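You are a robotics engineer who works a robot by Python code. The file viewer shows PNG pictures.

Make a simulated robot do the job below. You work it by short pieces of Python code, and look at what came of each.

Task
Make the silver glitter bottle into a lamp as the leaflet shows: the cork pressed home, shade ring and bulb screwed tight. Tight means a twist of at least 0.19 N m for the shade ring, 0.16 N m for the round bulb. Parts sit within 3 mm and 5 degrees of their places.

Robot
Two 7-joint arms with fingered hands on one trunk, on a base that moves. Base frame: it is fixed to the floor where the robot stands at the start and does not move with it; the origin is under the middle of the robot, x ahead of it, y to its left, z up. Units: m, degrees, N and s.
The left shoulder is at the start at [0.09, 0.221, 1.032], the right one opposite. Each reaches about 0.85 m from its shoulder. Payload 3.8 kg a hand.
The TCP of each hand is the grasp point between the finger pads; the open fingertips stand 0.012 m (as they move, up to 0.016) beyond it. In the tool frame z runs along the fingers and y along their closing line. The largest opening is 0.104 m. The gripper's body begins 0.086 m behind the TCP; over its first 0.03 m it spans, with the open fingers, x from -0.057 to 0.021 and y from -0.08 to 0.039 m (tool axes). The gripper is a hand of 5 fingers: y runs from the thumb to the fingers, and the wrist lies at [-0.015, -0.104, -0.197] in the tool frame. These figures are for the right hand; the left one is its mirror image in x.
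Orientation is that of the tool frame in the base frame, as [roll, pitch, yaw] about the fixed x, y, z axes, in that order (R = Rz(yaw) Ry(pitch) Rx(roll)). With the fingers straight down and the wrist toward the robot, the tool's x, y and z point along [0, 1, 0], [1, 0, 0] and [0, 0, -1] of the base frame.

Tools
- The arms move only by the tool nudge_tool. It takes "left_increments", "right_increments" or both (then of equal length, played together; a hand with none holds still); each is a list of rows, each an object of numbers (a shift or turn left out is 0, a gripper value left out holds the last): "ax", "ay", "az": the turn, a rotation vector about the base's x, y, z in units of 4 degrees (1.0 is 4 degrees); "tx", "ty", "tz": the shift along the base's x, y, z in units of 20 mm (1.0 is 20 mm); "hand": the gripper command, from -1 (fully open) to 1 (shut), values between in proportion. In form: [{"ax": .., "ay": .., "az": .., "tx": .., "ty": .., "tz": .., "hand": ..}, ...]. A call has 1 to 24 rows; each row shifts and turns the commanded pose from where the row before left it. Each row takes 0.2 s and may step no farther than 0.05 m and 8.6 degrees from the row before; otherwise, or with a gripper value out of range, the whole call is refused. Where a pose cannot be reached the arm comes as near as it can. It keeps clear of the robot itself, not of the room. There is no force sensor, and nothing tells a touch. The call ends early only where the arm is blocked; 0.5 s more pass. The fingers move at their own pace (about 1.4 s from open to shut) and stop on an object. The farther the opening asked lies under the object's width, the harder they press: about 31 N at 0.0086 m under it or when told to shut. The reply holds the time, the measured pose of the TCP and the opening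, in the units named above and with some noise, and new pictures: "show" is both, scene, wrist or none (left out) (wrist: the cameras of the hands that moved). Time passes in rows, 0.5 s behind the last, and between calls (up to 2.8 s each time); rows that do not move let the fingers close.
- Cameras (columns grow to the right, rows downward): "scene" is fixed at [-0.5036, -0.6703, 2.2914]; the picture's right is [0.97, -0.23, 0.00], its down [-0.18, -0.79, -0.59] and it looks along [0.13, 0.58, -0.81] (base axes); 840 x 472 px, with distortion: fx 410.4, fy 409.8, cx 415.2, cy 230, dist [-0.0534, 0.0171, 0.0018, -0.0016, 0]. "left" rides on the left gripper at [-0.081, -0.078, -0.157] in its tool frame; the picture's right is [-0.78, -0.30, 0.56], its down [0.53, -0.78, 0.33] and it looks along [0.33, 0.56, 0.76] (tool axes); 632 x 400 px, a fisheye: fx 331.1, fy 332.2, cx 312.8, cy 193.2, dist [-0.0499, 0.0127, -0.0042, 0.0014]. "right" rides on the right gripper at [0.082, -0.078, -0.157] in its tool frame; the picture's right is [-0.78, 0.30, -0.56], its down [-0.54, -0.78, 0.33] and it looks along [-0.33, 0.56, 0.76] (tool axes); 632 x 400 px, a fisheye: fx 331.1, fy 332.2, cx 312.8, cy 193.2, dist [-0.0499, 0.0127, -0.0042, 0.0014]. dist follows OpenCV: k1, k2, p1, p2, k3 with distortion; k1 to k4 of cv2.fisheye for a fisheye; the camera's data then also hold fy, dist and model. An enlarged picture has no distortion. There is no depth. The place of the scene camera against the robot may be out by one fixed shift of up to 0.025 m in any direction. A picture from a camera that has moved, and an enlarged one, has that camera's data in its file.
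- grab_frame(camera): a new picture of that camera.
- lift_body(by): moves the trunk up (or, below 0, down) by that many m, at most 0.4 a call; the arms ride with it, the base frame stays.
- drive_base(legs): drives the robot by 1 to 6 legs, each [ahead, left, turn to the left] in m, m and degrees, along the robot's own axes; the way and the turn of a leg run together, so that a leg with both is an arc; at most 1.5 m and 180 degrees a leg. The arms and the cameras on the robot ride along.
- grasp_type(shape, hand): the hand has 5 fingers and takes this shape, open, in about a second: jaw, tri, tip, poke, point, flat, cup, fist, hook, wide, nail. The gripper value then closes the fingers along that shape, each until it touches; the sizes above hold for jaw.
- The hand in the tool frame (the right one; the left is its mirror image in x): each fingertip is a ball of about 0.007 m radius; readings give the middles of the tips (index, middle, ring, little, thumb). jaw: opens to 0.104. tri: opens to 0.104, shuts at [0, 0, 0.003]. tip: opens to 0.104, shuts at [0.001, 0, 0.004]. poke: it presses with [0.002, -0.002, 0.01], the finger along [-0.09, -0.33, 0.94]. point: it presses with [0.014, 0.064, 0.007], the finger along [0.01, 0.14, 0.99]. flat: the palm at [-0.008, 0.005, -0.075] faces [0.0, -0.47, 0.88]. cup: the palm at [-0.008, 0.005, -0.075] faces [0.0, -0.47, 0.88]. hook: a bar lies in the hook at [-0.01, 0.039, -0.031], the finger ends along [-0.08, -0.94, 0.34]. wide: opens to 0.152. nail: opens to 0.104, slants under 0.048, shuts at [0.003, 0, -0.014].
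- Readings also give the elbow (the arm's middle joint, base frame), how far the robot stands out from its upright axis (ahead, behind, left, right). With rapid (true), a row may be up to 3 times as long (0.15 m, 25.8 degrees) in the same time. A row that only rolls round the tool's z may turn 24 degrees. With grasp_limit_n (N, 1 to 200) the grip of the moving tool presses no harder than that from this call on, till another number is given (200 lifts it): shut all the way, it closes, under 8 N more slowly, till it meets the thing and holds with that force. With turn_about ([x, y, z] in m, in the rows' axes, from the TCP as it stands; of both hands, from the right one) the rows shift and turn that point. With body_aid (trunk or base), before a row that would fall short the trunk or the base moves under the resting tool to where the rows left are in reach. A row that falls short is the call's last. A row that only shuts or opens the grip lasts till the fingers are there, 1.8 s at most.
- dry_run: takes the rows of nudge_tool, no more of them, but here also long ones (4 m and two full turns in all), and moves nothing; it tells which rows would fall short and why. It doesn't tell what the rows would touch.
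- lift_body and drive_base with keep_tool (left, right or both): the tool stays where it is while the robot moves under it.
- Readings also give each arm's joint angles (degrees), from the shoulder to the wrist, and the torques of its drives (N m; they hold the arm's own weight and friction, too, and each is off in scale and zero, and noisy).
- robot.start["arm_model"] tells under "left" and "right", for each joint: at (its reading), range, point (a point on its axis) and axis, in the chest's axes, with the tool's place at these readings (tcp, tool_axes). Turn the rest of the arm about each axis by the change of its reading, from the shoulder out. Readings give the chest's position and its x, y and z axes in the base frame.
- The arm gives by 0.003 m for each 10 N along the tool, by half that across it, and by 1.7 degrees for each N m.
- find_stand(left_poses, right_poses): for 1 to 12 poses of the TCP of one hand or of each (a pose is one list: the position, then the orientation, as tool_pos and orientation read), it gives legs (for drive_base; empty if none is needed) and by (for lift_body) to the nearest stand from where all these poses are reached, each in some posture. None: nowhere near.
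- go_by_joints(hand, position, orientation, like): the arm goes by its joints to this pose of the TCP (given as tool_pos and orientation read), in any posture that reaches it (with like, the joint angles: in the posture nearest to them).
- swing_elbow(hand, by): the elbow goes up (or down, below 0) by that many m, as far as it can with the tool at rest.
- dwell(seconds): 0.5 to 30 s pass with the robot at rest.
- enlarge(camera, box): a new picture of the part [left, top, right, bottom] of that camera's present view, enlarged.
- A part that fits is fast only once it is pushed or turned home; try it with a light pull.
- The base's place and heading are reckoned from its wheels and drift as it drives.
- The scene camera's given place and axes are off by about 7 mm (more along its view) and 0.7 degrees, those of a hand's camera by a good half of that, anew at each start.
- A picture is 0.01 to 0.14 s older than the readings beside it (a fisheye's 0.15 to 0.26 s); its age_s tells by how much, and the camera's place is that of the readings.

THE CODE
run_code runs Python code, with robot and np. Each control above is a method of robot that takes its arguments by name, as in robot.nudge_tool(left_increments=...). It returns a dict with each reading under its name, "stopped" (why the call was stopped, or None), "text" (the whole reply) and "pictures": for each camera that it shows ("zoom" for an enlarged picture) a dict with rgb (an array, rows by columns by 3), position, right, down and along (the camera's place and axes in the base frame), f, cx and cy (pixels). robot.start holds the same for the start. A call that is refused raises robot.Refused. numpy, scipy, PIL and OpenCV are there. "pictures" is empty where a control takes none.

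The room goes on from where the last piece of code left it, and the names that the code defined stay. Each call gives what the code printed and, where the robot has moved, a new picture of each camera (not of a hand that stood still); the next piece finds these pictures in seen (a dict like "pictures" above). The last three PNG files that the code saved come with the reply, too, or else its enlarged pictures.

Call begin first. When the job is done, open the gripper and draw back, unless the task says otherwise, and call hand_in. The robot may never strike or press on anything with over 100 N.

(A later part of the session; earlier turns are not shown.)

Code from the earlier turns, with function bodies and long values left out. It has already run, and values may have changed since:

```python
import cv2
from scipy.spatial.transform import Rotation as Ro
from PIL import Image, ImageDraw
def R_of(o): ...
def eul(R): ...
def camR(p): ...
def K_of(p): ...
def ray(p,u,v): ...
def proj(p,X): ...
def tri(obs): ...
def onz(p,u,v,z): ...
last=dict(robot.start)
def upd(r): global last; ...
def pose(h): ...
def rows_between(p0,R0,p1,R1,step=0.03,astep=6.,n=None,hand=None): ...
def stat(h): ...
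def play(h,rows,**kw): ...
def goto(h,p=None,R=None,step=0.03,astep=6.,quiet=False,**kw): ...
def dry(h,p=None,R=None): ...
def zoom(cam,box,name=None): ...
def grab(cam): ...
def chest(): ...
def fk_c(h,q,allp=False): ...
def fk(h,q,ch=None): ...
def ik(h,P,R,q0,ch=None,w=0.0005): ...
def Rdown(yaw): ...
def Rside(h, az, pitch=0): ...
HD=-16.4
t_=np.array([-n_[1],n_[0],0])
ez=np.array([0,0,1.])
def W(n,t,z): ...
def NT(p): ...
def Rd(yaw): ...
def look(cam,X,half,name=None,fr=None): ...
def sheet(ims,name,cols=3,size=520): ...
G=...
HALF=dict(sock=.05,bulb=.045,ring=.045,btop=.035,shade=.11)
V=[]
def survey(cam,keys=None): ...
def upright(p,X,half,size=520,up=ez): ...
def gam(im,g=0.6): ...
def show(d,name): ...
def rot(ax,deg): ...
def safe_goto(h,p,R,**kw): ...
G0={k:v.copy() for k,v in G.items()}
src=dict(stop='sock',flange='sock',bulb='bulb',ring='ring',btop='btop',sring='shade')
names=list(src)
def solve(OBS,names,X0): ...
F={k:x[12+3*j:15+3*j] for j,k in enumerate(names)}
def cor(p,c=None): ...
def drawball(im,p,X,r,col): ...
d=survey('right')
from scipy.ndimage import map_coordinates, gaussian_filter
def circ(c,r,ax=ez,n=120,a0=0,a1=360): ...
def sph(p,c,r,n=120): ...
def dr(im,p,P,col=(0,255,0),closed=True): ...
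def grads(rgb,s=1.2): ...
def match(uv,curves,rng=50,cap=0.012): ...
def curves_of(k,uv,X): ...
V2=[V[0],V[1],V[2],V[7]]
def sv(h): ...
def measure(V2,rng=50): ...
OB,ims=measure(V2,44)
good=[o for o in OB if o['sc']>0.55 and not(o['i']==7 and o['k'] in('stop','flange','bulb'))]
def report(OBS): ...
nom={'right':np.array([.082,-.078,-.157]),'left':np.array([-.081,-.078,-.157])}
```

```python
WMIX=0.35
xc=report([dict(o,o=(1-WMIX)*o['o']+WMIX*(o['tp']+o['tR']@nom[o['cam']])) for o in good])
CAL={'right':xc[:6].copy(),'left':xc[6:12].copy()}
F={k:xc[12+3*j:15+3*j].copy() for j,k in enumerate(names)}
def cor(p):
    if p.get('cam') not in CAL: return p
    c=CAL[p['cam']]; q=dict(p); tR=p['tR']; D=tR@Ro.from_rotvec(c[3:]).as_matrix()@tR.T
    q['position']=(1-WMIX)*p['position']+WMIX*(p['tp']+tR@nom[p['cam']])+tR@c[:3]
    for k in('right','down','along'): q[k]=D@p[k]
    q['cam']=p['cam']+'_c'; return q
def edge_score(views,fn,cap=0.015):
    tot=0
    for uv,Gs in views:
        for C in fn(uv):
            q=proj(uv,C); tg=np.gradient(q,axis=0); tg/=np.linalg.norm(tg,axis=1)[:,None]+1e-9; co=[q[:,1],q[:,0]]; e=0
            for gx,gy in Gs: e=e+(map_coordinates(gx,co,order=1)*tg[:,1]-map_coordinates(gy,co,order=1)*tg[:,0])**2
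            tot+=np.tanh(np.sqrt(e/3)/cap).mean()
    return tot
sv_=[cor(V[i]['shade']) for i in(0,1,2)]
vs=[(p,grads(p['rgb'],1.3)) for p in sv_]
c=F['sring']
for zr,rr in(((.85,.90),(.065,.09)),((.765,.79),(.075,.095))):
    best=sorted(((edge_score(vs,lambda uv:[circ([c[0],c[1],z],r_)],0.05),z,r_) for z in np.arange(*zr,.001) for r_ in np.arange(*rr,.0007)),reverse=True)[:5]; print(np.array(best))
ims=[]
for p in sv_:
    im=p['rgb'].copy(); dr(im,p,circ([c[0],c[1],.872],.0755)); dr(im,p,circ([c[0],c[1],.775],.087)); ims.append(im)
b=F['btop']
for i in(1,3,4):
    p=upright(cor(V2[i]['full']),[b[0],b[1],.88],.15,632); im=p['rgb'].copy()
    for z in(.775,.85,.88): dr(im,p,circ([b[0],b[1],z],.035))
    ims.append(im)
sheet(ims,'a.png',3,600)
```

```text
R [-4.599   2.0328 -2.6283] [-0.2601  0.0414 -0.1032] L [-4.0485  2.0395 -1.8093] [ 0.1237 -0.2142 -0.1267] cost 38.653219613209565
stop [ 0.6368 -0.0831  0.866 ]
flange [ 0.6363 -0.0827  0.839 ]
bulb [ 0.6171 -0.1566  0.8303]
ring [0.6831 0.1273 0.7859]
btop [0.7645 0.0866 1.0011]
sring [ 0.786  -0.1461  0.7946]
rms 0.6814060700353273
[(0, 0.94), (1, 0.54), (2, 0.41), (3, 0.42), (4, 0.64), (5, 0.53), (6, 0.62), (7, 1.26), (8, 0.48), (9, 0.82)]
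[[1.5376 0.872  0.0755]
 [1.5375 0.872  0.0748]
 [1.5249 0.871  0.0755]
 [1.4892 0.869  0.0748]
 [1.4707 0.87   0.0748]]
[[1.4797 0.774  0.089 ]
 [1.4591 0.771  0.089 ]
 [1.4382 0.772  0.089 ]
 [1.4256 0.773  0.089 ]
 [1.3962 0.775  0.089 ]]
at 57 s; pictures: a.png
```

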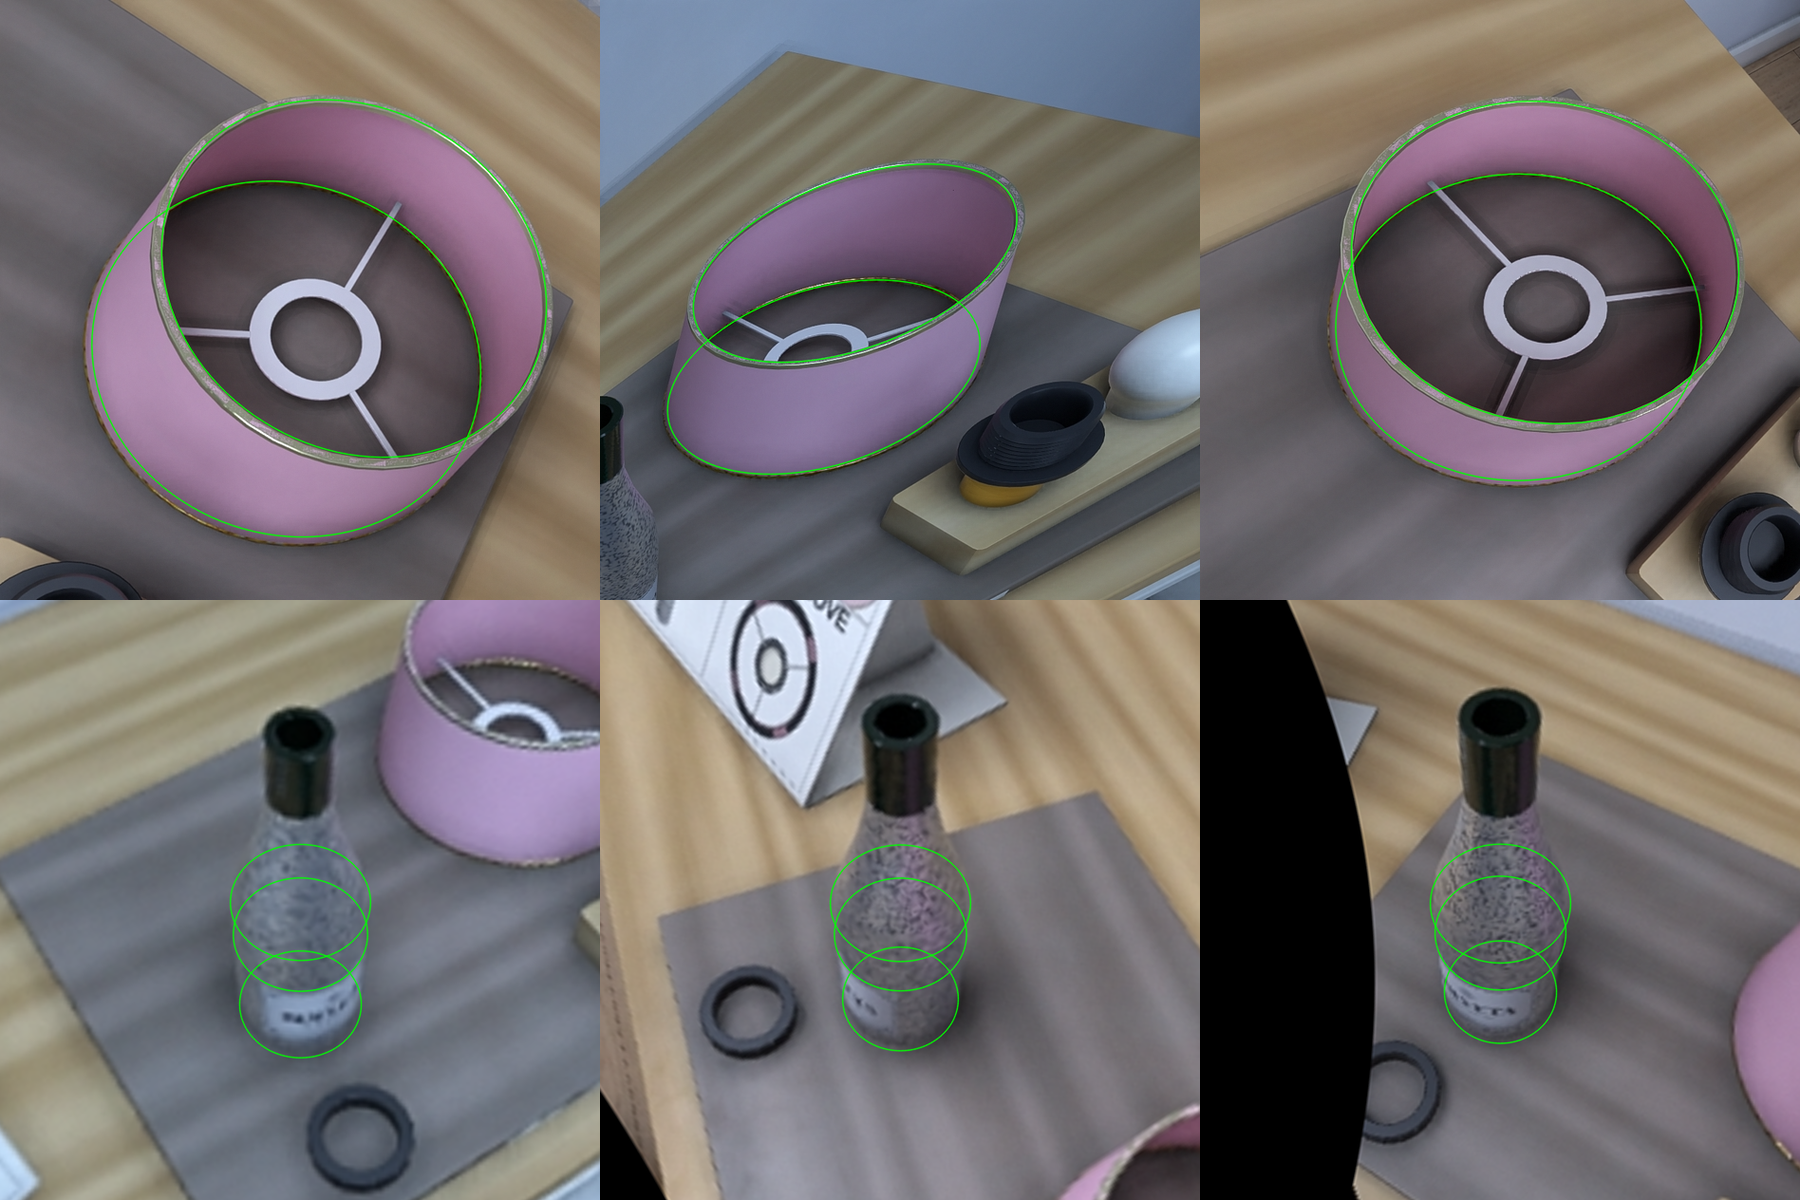

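```python
safe_goto('right',W(0.66,0.12,1.10),Rd(0))
def grip(h,g,n=1,**kw):
    r=upd(robot.nudge_tool(**{h+'_increments':[dict(hand=float(g))]+[dict()]*(n-1)},**kw)); 
    if r['stopped']: print('STOPPED',r['stopped'])
    return r
ims=[]
for sh in('tri','tip','nail','jaw'):
    upd(robot.grasp_type(shape=sh,hand='right')); print(sh,last['right_width'],last['right_fingertips'])
    for g in(-0.2,0.0,0.3):
        grip('right',g); print('  ',g,last['right_width'],last['right_fingertips'])
        if g==0: robot.dwell(seconds=.5); ims.append(grab('right')['rgb'])
sheet(ims,'a.png',2,632)
```

```text
right pos [ 0.6667 -0.075   1.1037] ori [179.8, -0.2, 73.8] w 0.1038 q [130.5, 63.6, -122.7, 121.4, -107.9, 62.5, -117.9] tq [8.61, -5.17, 8.15, -1.1, -0.53, -0.38, 0.05] t 60.3
tri 0.1019 [[0.0082, 0.0582, 0.003], [-0.0091, 0.0594, 0.0044], [-0.0249, -0.0067, -0.0523], [-0.0362, -0.0092, -0.056], [-0.0004, -0.0587, 0.0024]]
   -0.2 0.0624 [[0.0088, 0.0376, 0.0047], [-0.0091, 0.0376, 0.0032], [-0.0252, -0.0071, -0.0544], [-0.0366, -0.0085, -0.0626], [0.0, -0.0392, 0.0032]]
   0.0 0.0518 [[0.0091, 0.0328, 0.0042], [-0.0092, 0.0328, 0.0038], [-0.0252, -0.0071, -0.0544], [-0.0366, -0.0085, -0.0626], [0.0002, -0.0345, 0.0031]]
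   0.3 0.0367 [[0.0096, 0.0249, 0.0041], [-0.0094, 0.0252, 0.0035], [-0.0252, -0.0071, -0.0544], [-0.0366, -0.0085, -0.0626], [-0.0006, -0.0252, 0.0028]]
tip 0.0979 [[0.0013, 0.0585, 0.0021], [-0.0085, -0.0022, -0.0446], [-0.0252, -0.0071, -0.0544], [-0.0366, -0.0085, -0.0626], [-0.0002, -0.0589, 0.0017]]
   -0.2 0.0629 [[0.0004, 0.0378, 0.0032], [-0.0099, -0.0041, -0.0475], [-0.0236, -0.007, -0.0557], [-0.0366, -0.0085, -0.0626], [0.0002, -0.0384, 0.003]]
   0.0 0.05 [[-0.0001, 0.0318, 0.0039], [-0.0099, -0.0041, -0.0475], [-0.0247, -0.0067, -0.0547], [-0.0369, -0.0079, -0.0619], [-0.0001, -0.0349, 0.0033]]
   0.3 0.0375 [[-0.0005, 0.0253, 0.0044], [-0.0099, -0.0041, -0.0475], [-0.0247, -0.0067, -0.0547], [-0.0361, -0.0081, -0.0626], [-0.0005, -0.0261, 0.0021]]
nail 0.0955 [[-0.0004, 0.0539, 0.0044], [-0.0099, -0.0041, -0.0475], [-0.0247, -0.0067, -0.0547], [-0.0361, -0.0081, -0.0626], [0.0015, -0.0589, 0.002]]
   -0.2 0.0622 [[-0.0005, 0.0381, -0.0036], [-0.0099, -0.0041, -0.0475], [-0.0247, -0.0067, -0.0547], [-0.0361, -0.0081, -0.0626], [0.0004, -0.0393, -0.0039]]
   0.0 0.0398 [[0.001, 0.0245, -0.0111], [-0.0096, -0.0027, -0.0499], [-0.0247, -0.0078, -0.0573], [-0.0363, -0.008, -0.0643], [0.0012, -0.0258, -0.011]]
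   0.3 0.0345 [[0.0021, 0.0217, -0.0149], [-0.0089, -0.004, -0.0482], [-0.0251, -0.0069, -0.0566], [-0.0354, -0.0074, -0.0625], [0.0023, -0.0249, -0.0144]]
jaw 0.0951 [[0.0064, 0.0578, 0.0025], [-0.0103, 0.0549, 0.0049], [-0.028, 0.0528, 0.002], [-0.0442, 0.047, -0.0128], [0.0014, -0.0583, 0.0012]]
   -0.2 0.0621 [[0.0057, 0.0374, 0.0039], [-0.0105, 0.0384, 0.0044], [-0.0273, 0.0387, -0.0003], [-0.0431, 0.0412, -0.0122], [0.0, -0.0391, 0.0024]]
   0.0 0.0495 [[0.0061, 0.0323, 0.0039], [-0.0108, 0.0332, 0.0039], [-0.0265, 0.0346, 0.0], [-0.0429, 0.0361, -0.0123], [0.0008, -0.0315, 0.0028]]
   0.3 0.0378 [[0.0052, 0.0245, 0.0034], [-0.0109, 0.0262, 0.0042], [-0.0268, 0.0262, -0.0004], [-0.0421, 0.028, -0.0118], [0.0001, -0.0256, 0.0026]]
at 81 s; pictures: scene, right, a.png
```

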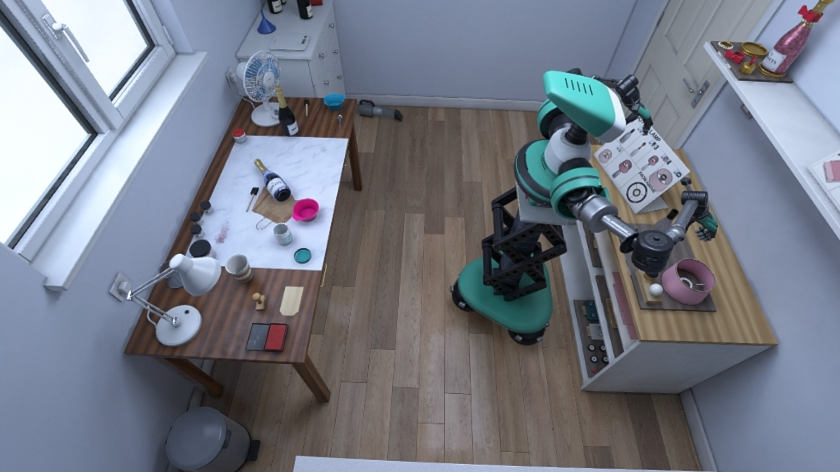

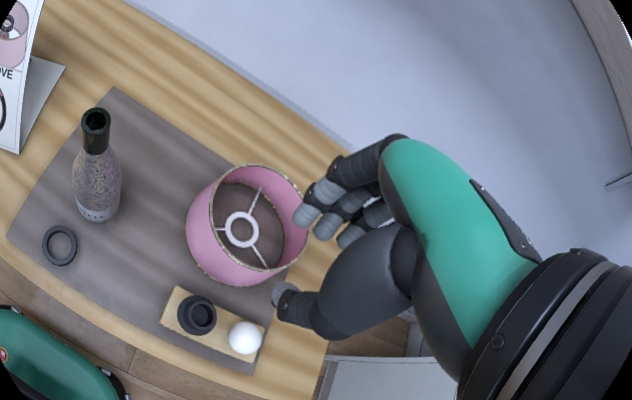

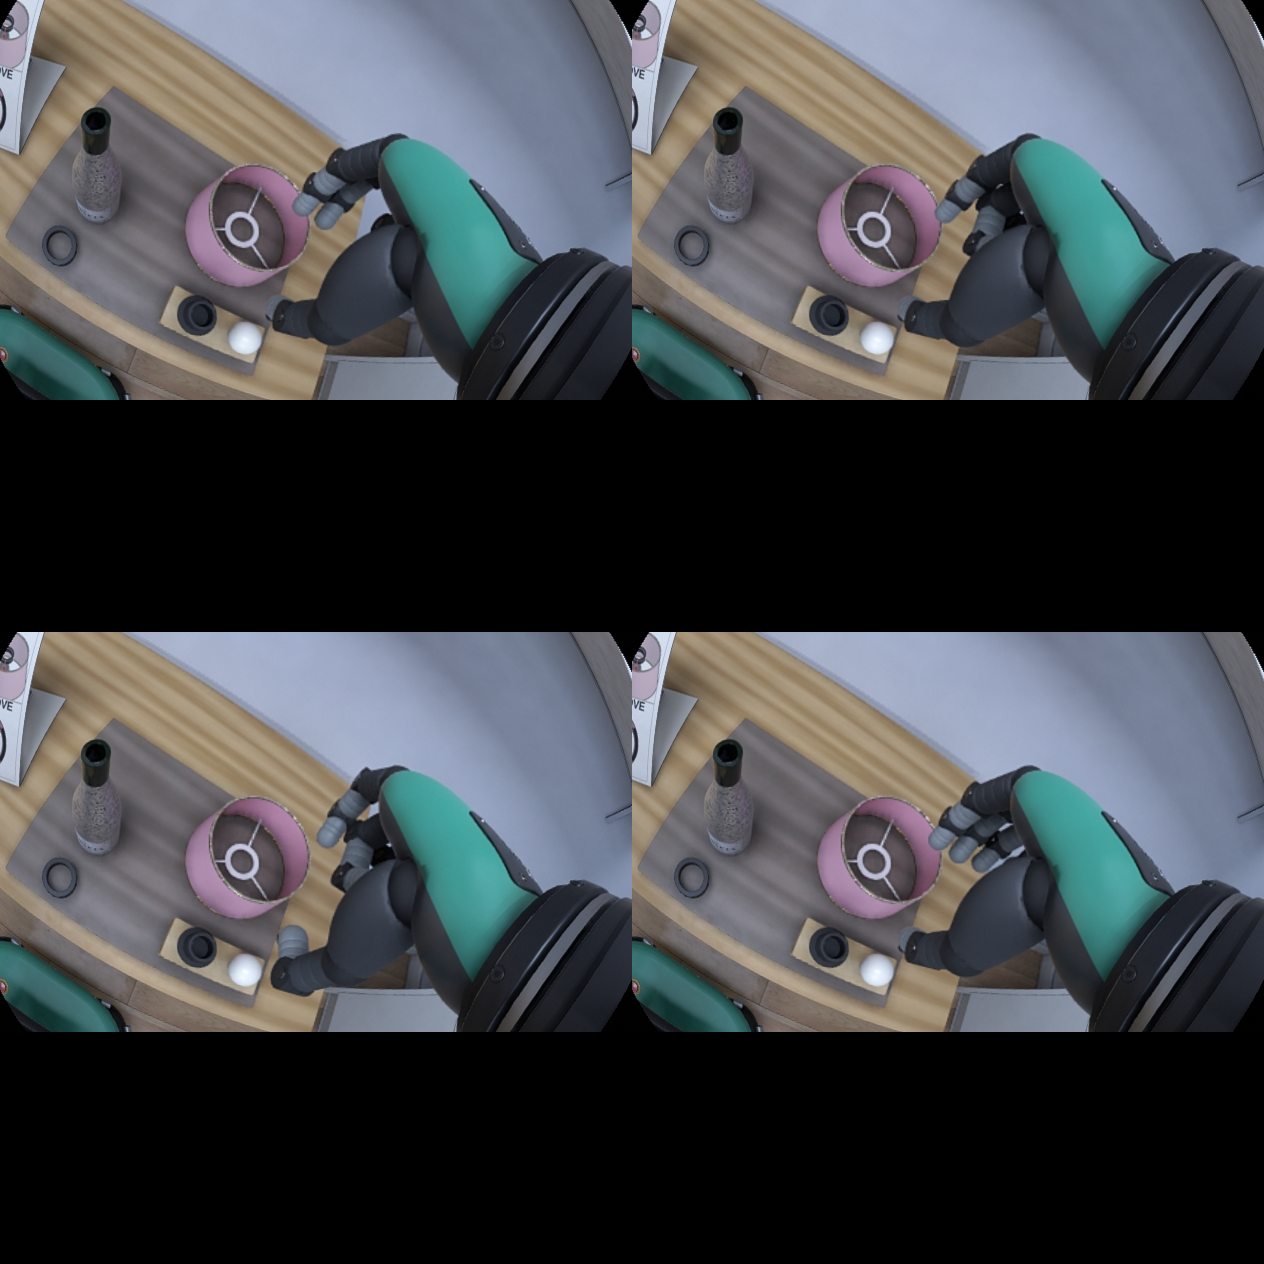

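```python
fl=cor(V2[1]['full']); f3=cor(V2[3]['full'])
print('leaflet bottom right',NT(onz(fl,437,188,.77)),'bottom left',NT(onz(fl,313,308,.77)))
print('top right',NT(tri([(fl,326,76),(f3,27,100)])[0]))
print('front edge',NT(onz(fl,275,357,.768)))
B=F['btop'].copy()
RL=Rside('left',HD-60,8)
pg=np.array([B[0],B[1],0.858])
pre=pg-RL[:,2]*0.11
print(NT(pre),NT(pre+RL@[.015,-.104,-.197]))
for q0 in ([40,30,0,80,0,0,0],[40,30,-40,80,60,-40,0],last['left_joint angles']):
    print([np.round(v,3) for v in ik('left',pre,RL,np.array(q0,float))],[np.round(v,3) for v in ik('left',pg,RL,np.array(q0,float))])
stat('left')
dry('left',pre+[0,0,.16],RL);
```

```text
leaflet bottom right [0.6895 0.4741 0.77  ] bottom left [0.6012 0.8108 0.77  ]
top right [0.8338 0.5155 1.0275]
front edge [0.5325 0.9486 0.768 ]
[0.6544 0.3932 0.8733] [0.4658 0.512  0.8859]
[array([ -8.314,  19.796, -23.438,  98.257,  47.325,   4.273,  51.588]), np.float64(0.0), np.float64(0.002)] [array([  3.807,   2.859, -26.419,  80.102,  41.813,   4.896,  46.864]), np.float64(0.0), np.float64(0.002)]
[array([ -5.264,  25.458, -29.452,  98.257,  75.732,   9.374,  28.615]), np.float64(0.0), np.float64(0.003)] [array([  8.601,  10.591, -36.87 ,  80.099,  79.375,  12.192,  19.733]), np.float64(0.0), np.float64(0.003)]
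[array([ -7.567,  21.351, -25.   ,  98.257,  59.511,   5.502,  40.867]), np.float64(0.0), np.float64(0.006)] [array([  5.025,   5.155, -29.321,  80.101,  59.399,   6.704,  32.251]), np.float64(0.0), np.float64(0.005)]
left pos [0.6412 0.3843 1.1949] ori [-178.7, -0.1, 73.7] w 0.1036 q [63.6, 72.0, -23.8, 143.8, 82.1, -104.5, 60.3] tq [8.56, 3.05, 5.07, -2.88, -0.67, 0.31, 0.15] t 80.7
left hand would fall short: row 1, 2, 3, 4, 5, 6, 7 (row 1: joint 4 at its end (1 is at the shoulder); short by 0.012 m and 4.0 degrees; another posture of the arm reaches the last pose; with body_aid the robot looks for a place from which the rows are in reach)
left fingertips at the last pose, as now bent (base frame): [[0.796, 0.203, 1.038], [0.797, 0.205, 1.021], [0.797, 0.211, 1.005], [0.789, 0.231, 0.993], [0.682, 0.178, 1.033]]
at 81 s; pictures: scene
```

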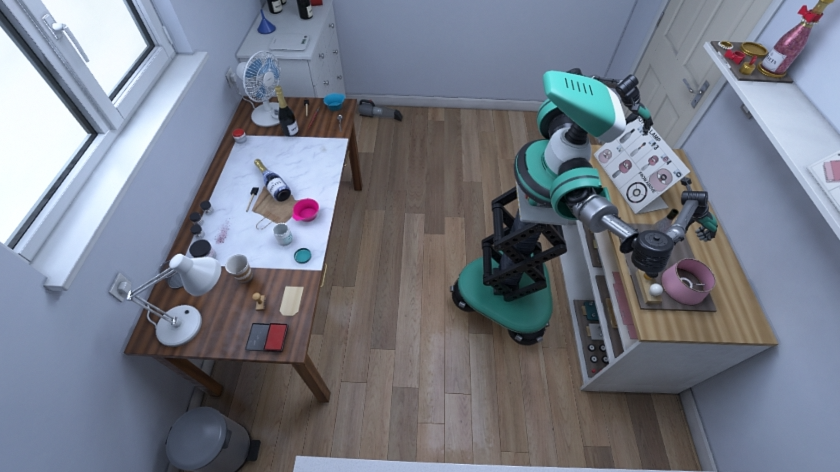

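```python
def path_rows(h,wps,step=0.03,astep=6.):
    p0,R0=pose(h); rows=[]
    for p,R in wps:
        p=p0 if p is None else np.array(p,float); R=R0 if R is None else R
        rows+=rows_between(p0,R0,p,R,step,astep); p0,R0=p,R
    return rows
def drypath(h,wps):
    for k in (1,1.5,2,3,5):
        rows=path_rows(h,wps,.045*k,8*k)
        if len(rows)<=24: break
    t=robot.dry_run(**{h+'_increments':rows})['text']; return t
def gopath(h,wps,step=.03,astep=6.,wait=0,quiet=False,**kw):
    t=drypath(h,wps)
    if 'would fall short' in t: print('NOT MOVED',t); return None
    r=play(h,path_rows(h,wps,step,astep),**kw)
    if wait: upd(robot.dwell(seconds=wait))
    if not quiet: stat(h)
    return r
wps=[(W(0.60,0.48,1.14),None),(W(0.63,0.42,1.06),RL),(pre+[0,0,.04],RL)]
print(drypath('left',wps))
```

```text
every row is in reach
left fingertips at the last pose, as now bent (base frame): [[0.797, 0.203, 0.918], [0.797, 0.205, 0.901], [0.797, 0.211, 0.885], [0.789, 0.231, 0.873], [0.682, 0.177, 0.912]]
at 81 s; pictures: scene
```

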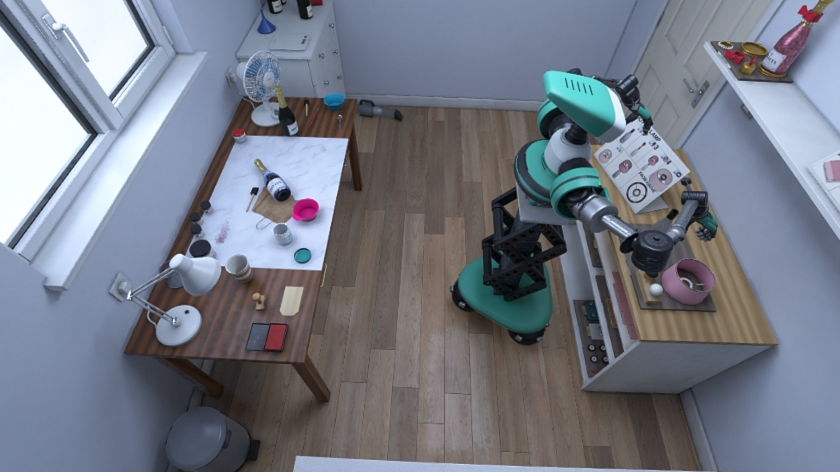

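```python
gopath('left',wps,wait=1)
d=survey('left'); V2.append(d); show(d,'a.png')
```

```text
left pos [0.7391 0.1932 0.9145] ori [-177.6, 82.1, 105.9] w 0.1036 q [-9.7, 20.8, -21.6, 106.5, -26.6, -4.2, 126.3] tq [6.24, 1.09, 2.02, 6.83, -0.12, 0.77, 0.01] t 87.9
at 88 s; pictures: scene, left, a.png
```

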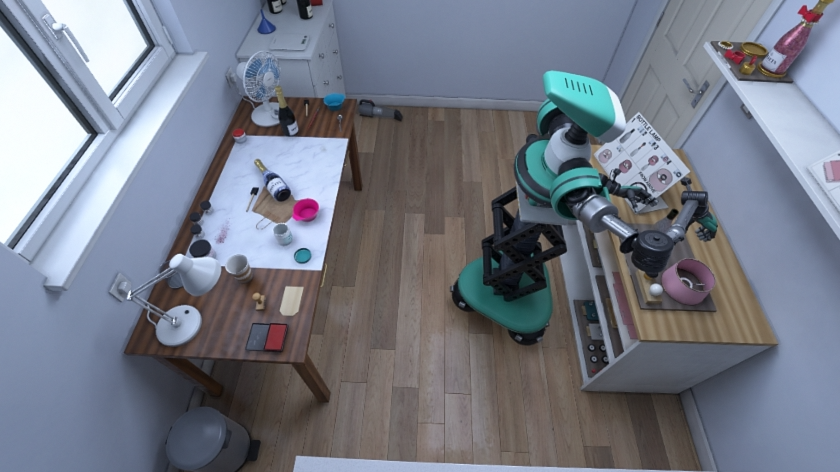

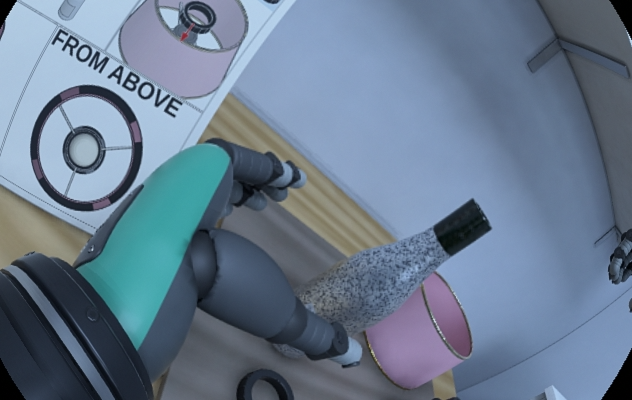

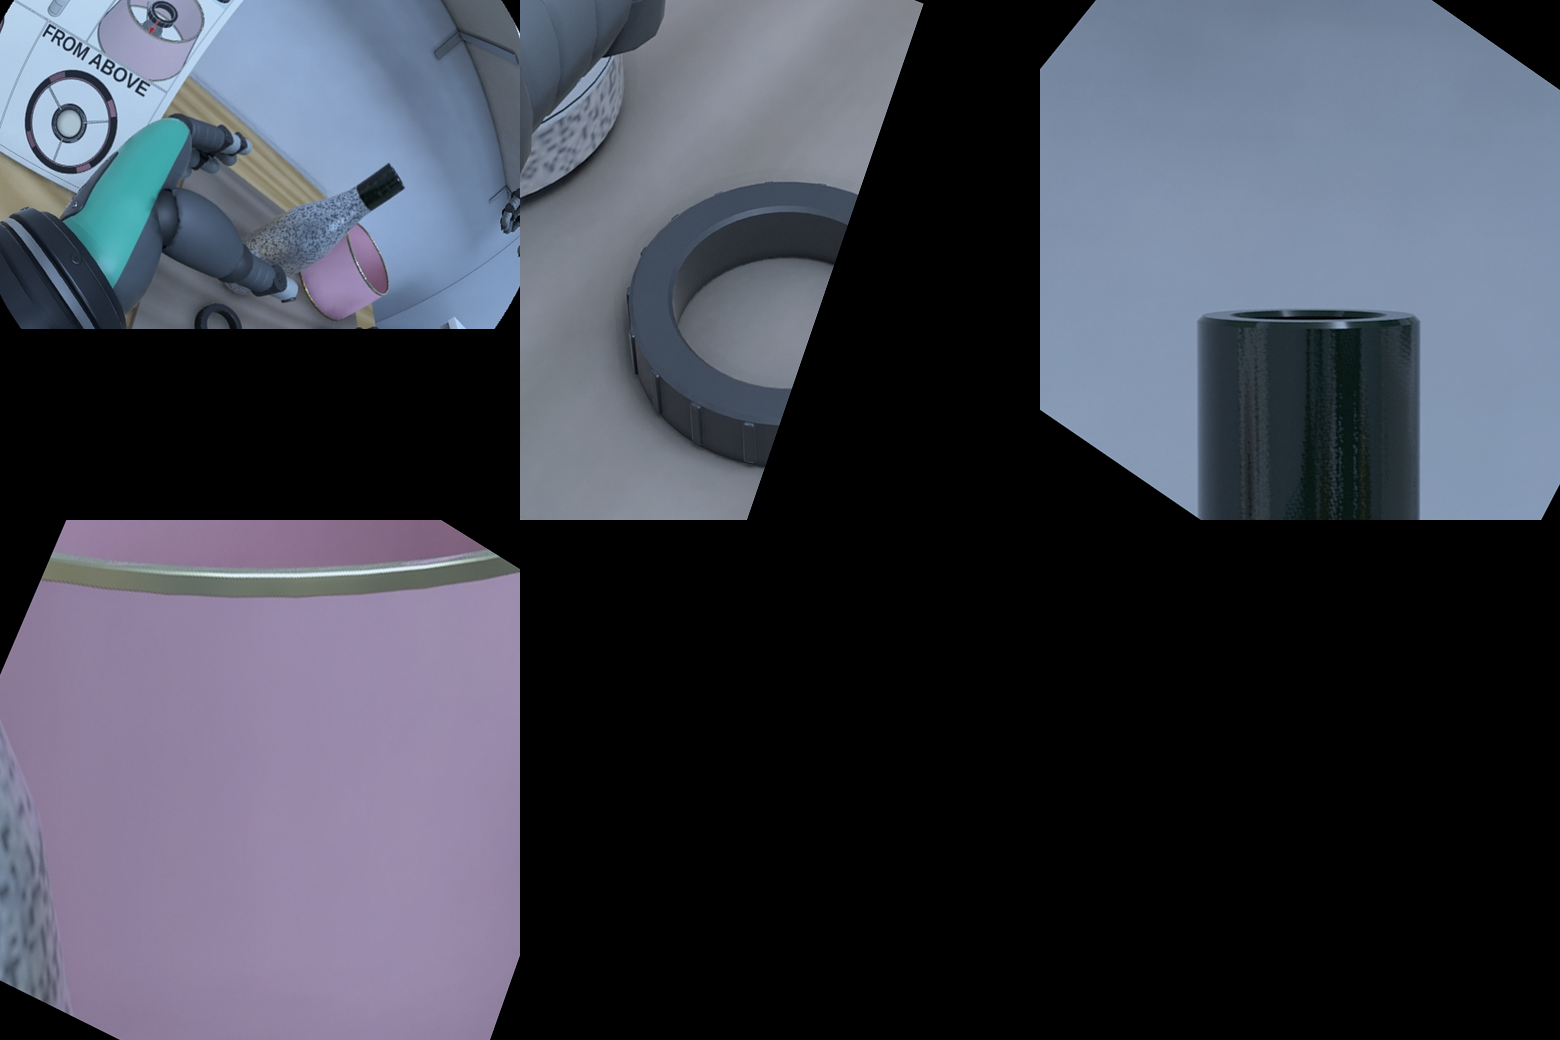

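```python
OB2,ims=measure([V2[-1]],30)
for o in OB2: o['i']=10
good+= [o for o in OB2 if o['k'] in('ring','btop')]
def refit():
    global CAL,F
    xc=report([dict(o,o=(1-WMIX)*o['o']+WMIX*(o['tp']+o['tR']@nom[o['cam']])) for o in good])
    CAL={'right':xc[:6].copy(),'left':xc[6:12].copy()}
    F={k:xc[12+3*j:15+3*j].copy() for j,k in enumerate(names)}
refit()
upd(robot.grasp_type(shape='tri',hand='right'))
grip('right',-0.2)
def settle(h,p,R,tol=0.0007,n=3,**kw):
    for i in range(n):
        p0,R0=pose(h)
        if np.linalg.norm(p0-p)<tol and np.linalg.norm(Ro.from_matrix(R@R0.T).as_rotvec(degrees=True))<.3: break
        play(h,rows_between(p0,R0,p,R,.02,4)+[{}],**kw)
    stat(h)
sk=(F['stop']+F['flange'])/2
gopath('right',[(np.r_[sk[:2],0.99],Rd(0)),(np.r_[sk[:2],0.90],Rd(0))])
settle('right',np.r_[sk[:2],0.90],Rd(0)); upd(robot.dwell(seconds=.8))
p=cor(look('right',F['stop'],.05)); uv=upright(p,F['stop'],.045,700); im=gam(uv['rgb']).copy()
dr(im,uv,circ(F['stop'],.0142)); dr(im,uv,circ(F['flange'],.0265))
sheet([im]+ims,'a.png',2,700)
```

```text
R [-4.6658  2.0538 -3.041 ] [-0.2442  0.0613 -0.0888] L [-1.2535  0.3154 -1.3813] [-0.0165 -0.4065 -0.0868] cost 43.29267233807731
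stop [ 0.6366 -0.0831  0.8659]
flange [ 0.6362 -0.0828  0.8389]
bulb [ 0.6169 -0.1567  0.8303]
ring [0.6832 0.1276 0.7853]
btop [0.7644 0.0867 1.0015]
sring [ 0.786  -0.1462  0.7946]
rms 0.7138689808654028
[(0, 0.91), (1, 0.79), (2, 0.46), (3, 0.38), (4, 0.64), (5, 0.57), (6, 0.67), (7, 1.14), (8, 0.54), (9, 0.88), (10, 0.74)]
right pos [ 0.635  -0.0819  0.8991] ori [-179.7, -0.2, 73.7] w 0.0637 q [97.1, 65.7, -123.2, 119.8, -144.8, 49.6, -99.8] tq [8.78, -0.66, 7.64, 1.4, -0.53, -0.09, 0.02] t 92.9
right pos [ 0.6365 -0.0829  0.8997] ori [-179.9, 0.3, 73.7] w 0.0637 q [97.0, 65.1, -123.0, 119.6, -144.9, 50.2, -99.7] tq [9.17, -0.26, 7.8, 1.38, -0.43, -0.1, -0.09] t 94.8
at 96 s; pictures: scene, right, a.png
```

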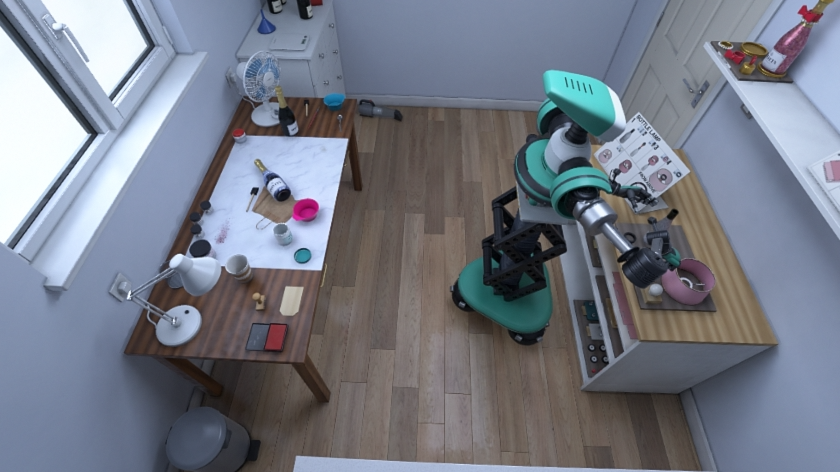

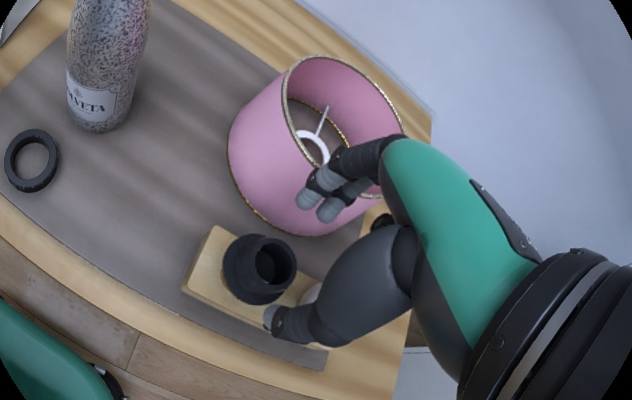

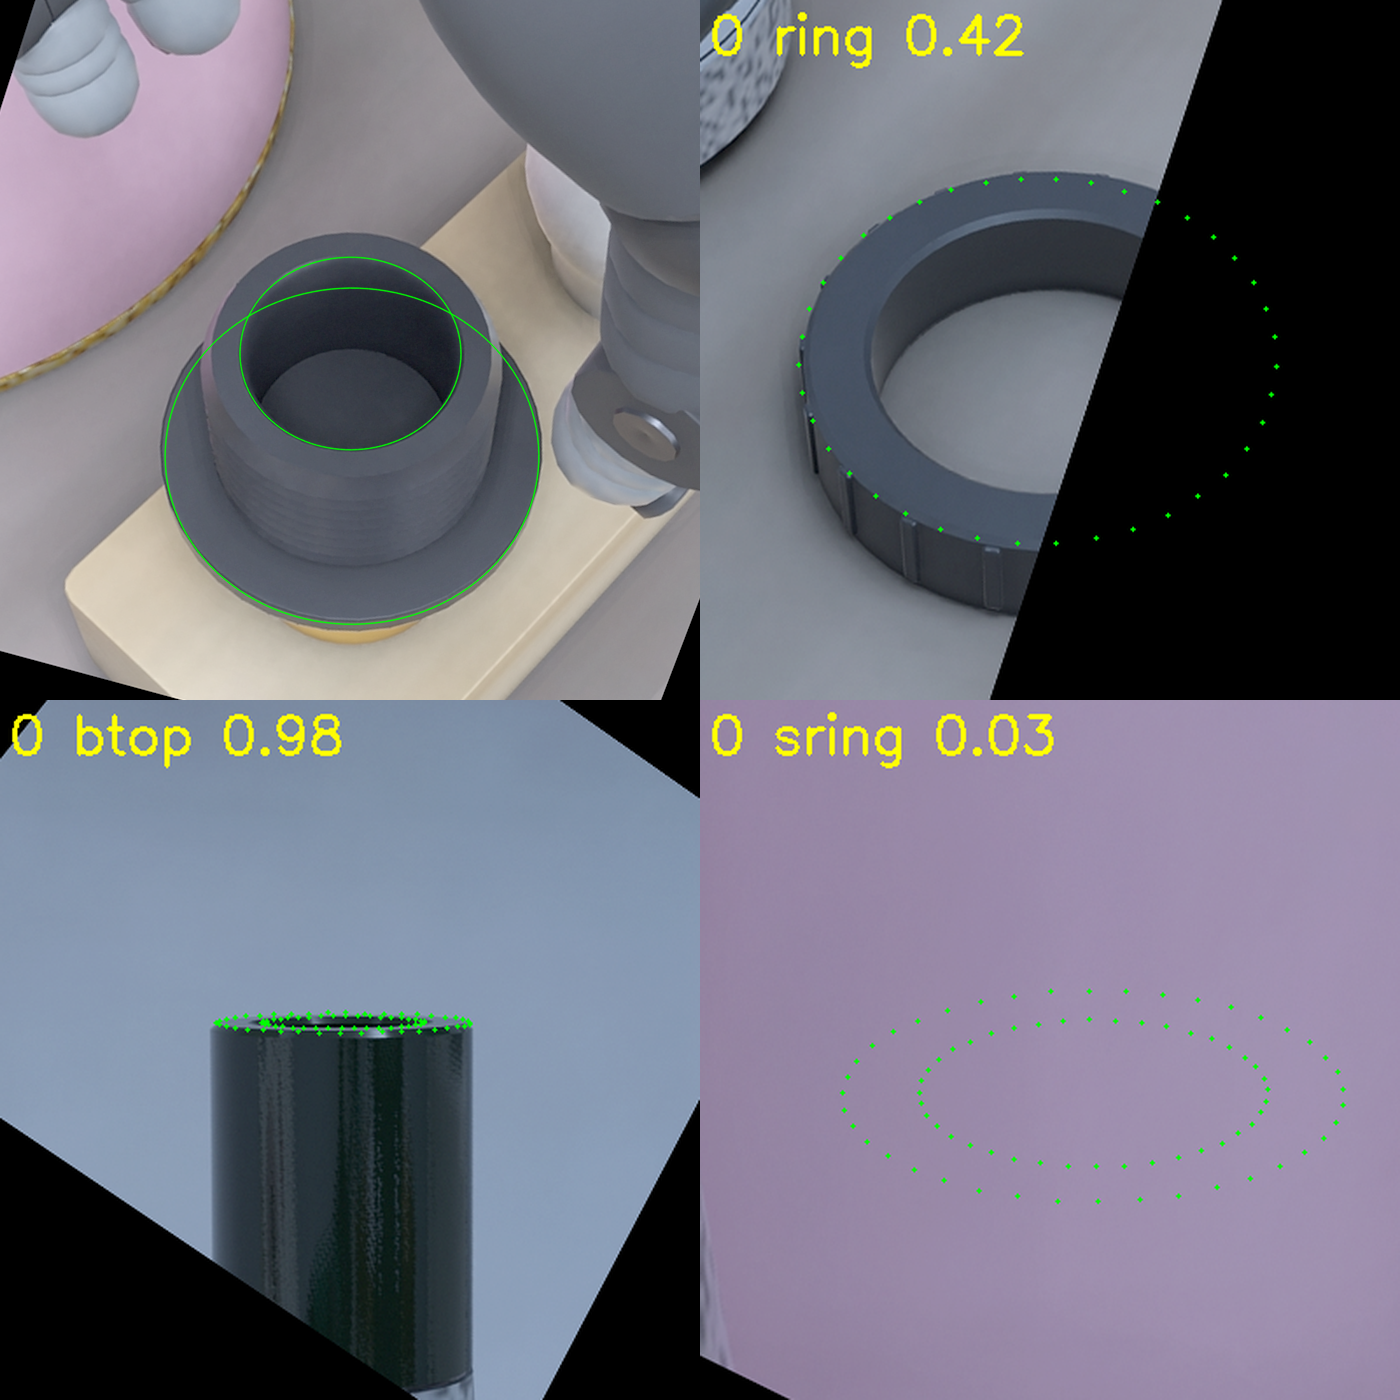

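```python
def rel(h,d=(0,0,0),rv=(0,0,0),n=None,step=.01,astep=4,wait=0,quiet=False,**kw):
    rows=rows_between(np.zeros(3),np.eye(3),np.array(d,float),Ro.from_rotvec(rv,degrees=True).as_matrix(),step,astep,n)
    r=play(h,rows,**kw)
    if wait: upd(robot.dwell(seconds=wait))
    if not quiet: stat(h)
    return r
rel('right',[0,0,-.046],step=.012)
grip('right',0.15)
grip('right',1,grasp_limit_n=25); upd(robot.dwell(seconds=.8)); stat('right'); print(last['right_fingertips'])
def tipsw(h):
    tp,tR=pose(h); return tp+np.array(last[h+'_fingertips'])@tR.T
p=cor(look('right',F['stop'],.05)); uv=upright(p,F['flange'],.05,700); im=gam(uv['rgb']).copy()
dr(im,uv,circ(F['stop'],.0142)); dr(im,uv,circ(F['flange'],.0265))
Image.fromarray(im).save('a.png')
```

```text
right pos [ 0.6366 -0.0826  0.8525] ori [-179.9, 0.3, 73.7] w 0.0637 q [89.9, 61.5, -123.1, 114.7, -152.3, 47.3, -93.8] tq [8.59, -0.15, 7.22, 1.47, -0.53, -0.1, 0.0] t 96.9
right pos [ 0.6369 -0.0829  0.8524] ori [-179.9, 0.3, 73.7] w 0.0279 q [89.9, 61.5, -123.1, 114.6, -152.3, 47.2, -93.8] tq [9.29, 0.63, 7.7, 1.59, -0.52, -0.08, -0.03] t 100.3
[[0.0085, 0.021, 0.0036], [-0.0092, 0.0218, 0.0039], [-0.0251, -0.0056, -0.0652], [-0.037, -0.0058, -0.0704], [-0.0006, -0.0231, 0.0029]]
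at 100 s; pictures: scene, right, a.png
```

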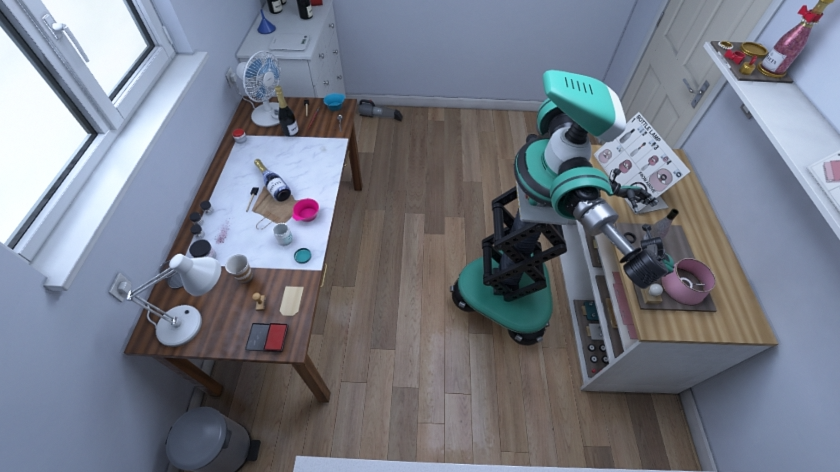

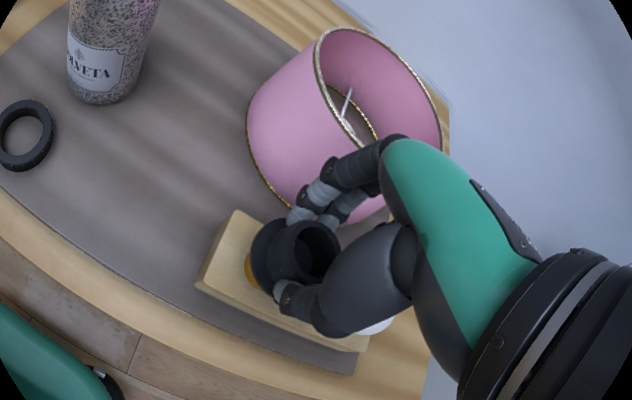

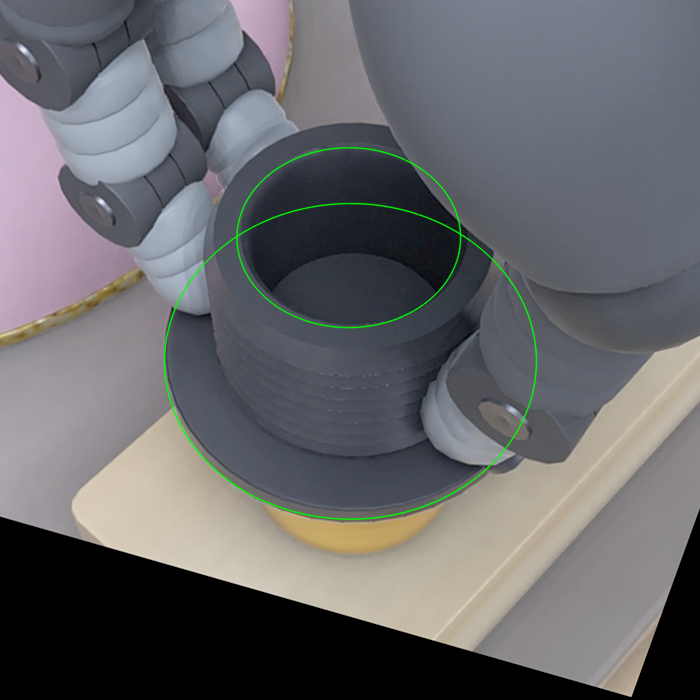

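```python
tp,tR=pose('right'); sock_in_tool=tR.T@(F['flange']-tp); print(sock_in_tool)
rel('right',[0,0,.015],step=.005)
rel('right',[0,0,.045],step=.009,wait=.6)
```

```text
[-0.     -0.0007  0.0135]
right pos [ 0.6358 -0.083   0.8698] ori [-180.0, 0.3, 73.7] w 0.0279 q [91.9, 63.0, -122.7, 116.6, -150.0, 48.3, -96.0] tq [9.26, 0.18, 7.63, 1.55, -0.43, -0.22, -0.03] t 101.3
right pos [ 0.6366 -0.0815  0.9122] ori [-179.9, 0.3, 73.7] w 0.0279 q [101.6, 66.0, -124.6, 121.6, -141.9, 51.3, -101.2] tq [8.89, -2.3, 8.31, 1.22, -0.55, -0.25, 0.03] t 103.2
at 103 s; pictures: scene, right
```

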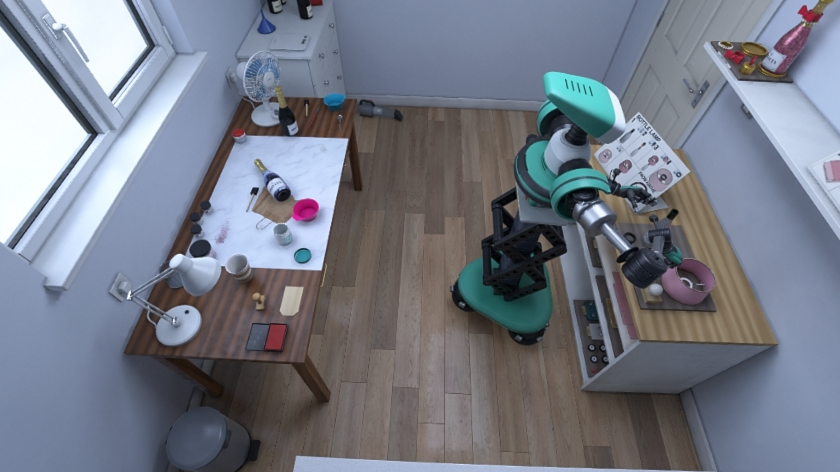

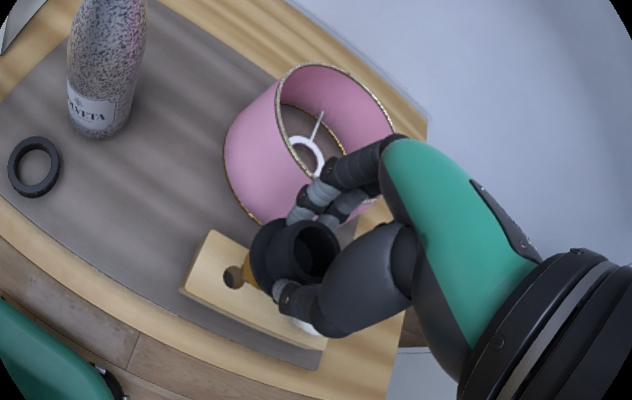

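```python
B=F['btop'].copy()
tp,tR=pose('right')
gopath('right',[(np.r_[tp[:2],1.11],Rd(0)),(np.r_[B[:2],1.11],Rd(0))],wait=1)
def side(X,half,size=800,cam='left',g=.7):
    p=cor(look(cam,X,half*1.35)); uv=upright(p,X,half,size); return uv,gam(uv['rgb'],g).copy()
uv,im=side(B+[0,0,.06],.075,900); SA=uv
dr(im,uv,circ(B,.0145)); tp,tR=pose('right'); dr(im,uv,circ(tp+tR@sock_in_tool,.0265)); dr(im,uv,np.array([B,B+[0,0,.12]]),(255,0,0),False)
Image.fromarray(im).save('a.png')
```

```text
right pos [0.7653 0.0863 1.1124] ori [-179.9, -0.2, 73.6] w 0.0267 q [115.5, 29.4, -106.0, 100.7, -107.3, 70.2, -103.8] tq [12.28, 0.2, 8.72, -1.78, -0.69, -0.31, -0.01] t 107.8
at 108 s; pictures: scene, right, a.png
```

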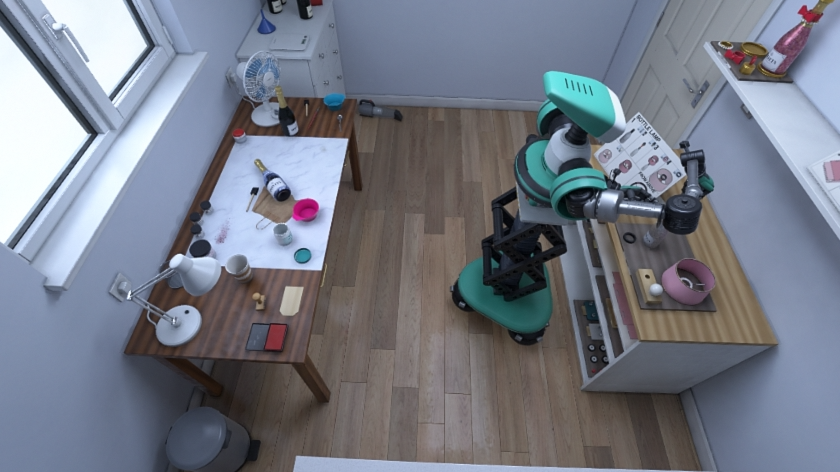

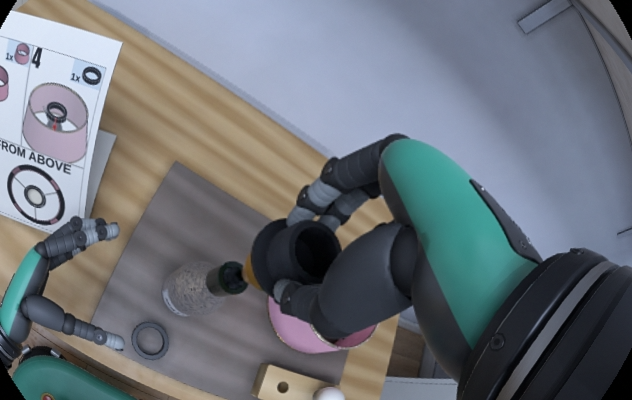

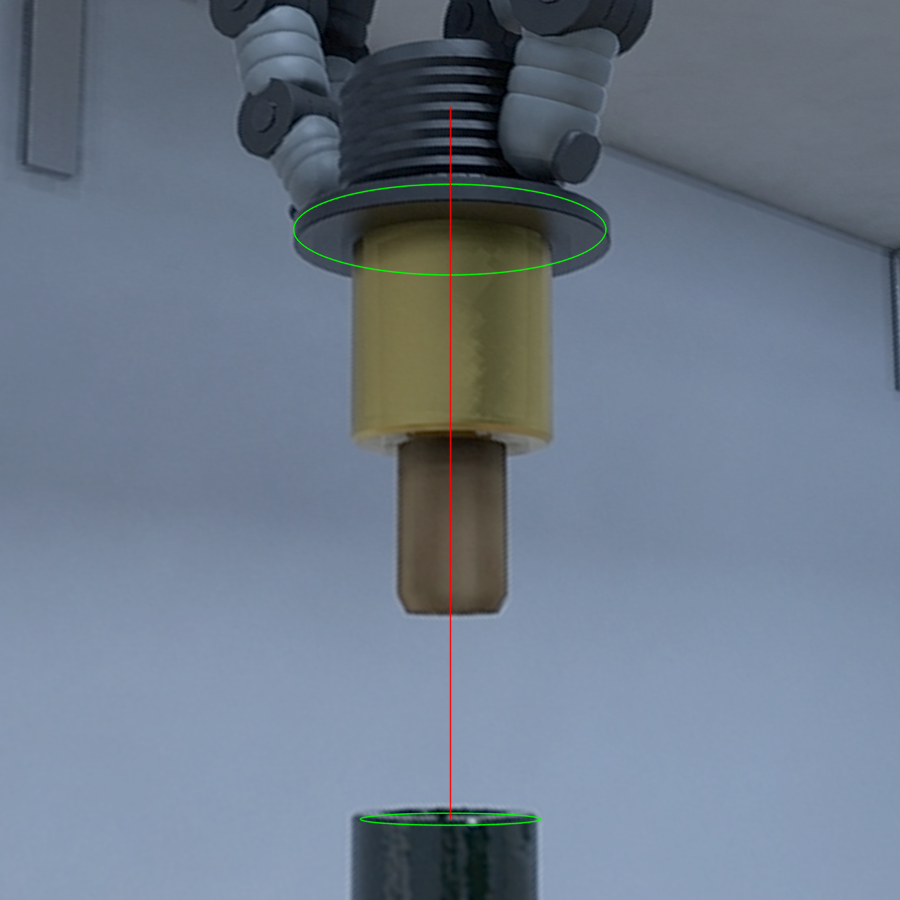

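```python
pg=np.array([B[0],B[1],0.860])+RL[:,2]*0.002
pre=pg-RL[:,2]*0.10
gopath('left',[(pre,RL),(pg-RL[:,2]*0.03,RL)],step=.02)
settle('left',pg,RL); upd(robot.dwell(seconds=.8))
fr=grab('right'); p=cor(look('right',pg,.09,fr=fr)); im=p['rgb'].copy()
for T in tipsw('left'): drawball(im,p,T,.006,(0,255,0))
Image.fromarray(im).save('a.png')
print((tipsw('left')-B)@RL)
```

```text
left pos [0.7578 0.114  0.8634] ori [179.7, 82.1, 103.3] w 0.1036 q [-1.5, 3.0, -21.3, 86.3, -30.3, 2.9, 116.6] tq [8.71, -2.95, 0.22, 7.25, 0.16, 1.07, 0.04] t 110.4
left pos [0.7654 0.0847 0.8598] ori [179.4, 81.7, 103.1] w 0.1036 q [1.7, -1.9, -20.8, 81.0, -31.3, 3.3, 113.7] tq [9.18, -3.37, -0.84, 7.33, -0.01, 0.9, 0.1] t 113.0
[[ 0.1342  0.0587  0.0244]
 [ 0.1504  0.0595  0.0259]
 [ 0.168   0.0609  0.021 ]
 [ 0.1827  0.0576  0.0022]
 [ 0.1398 -0.0584  0.0239]]
at 114 s; pictures: scene, left, a.png
```

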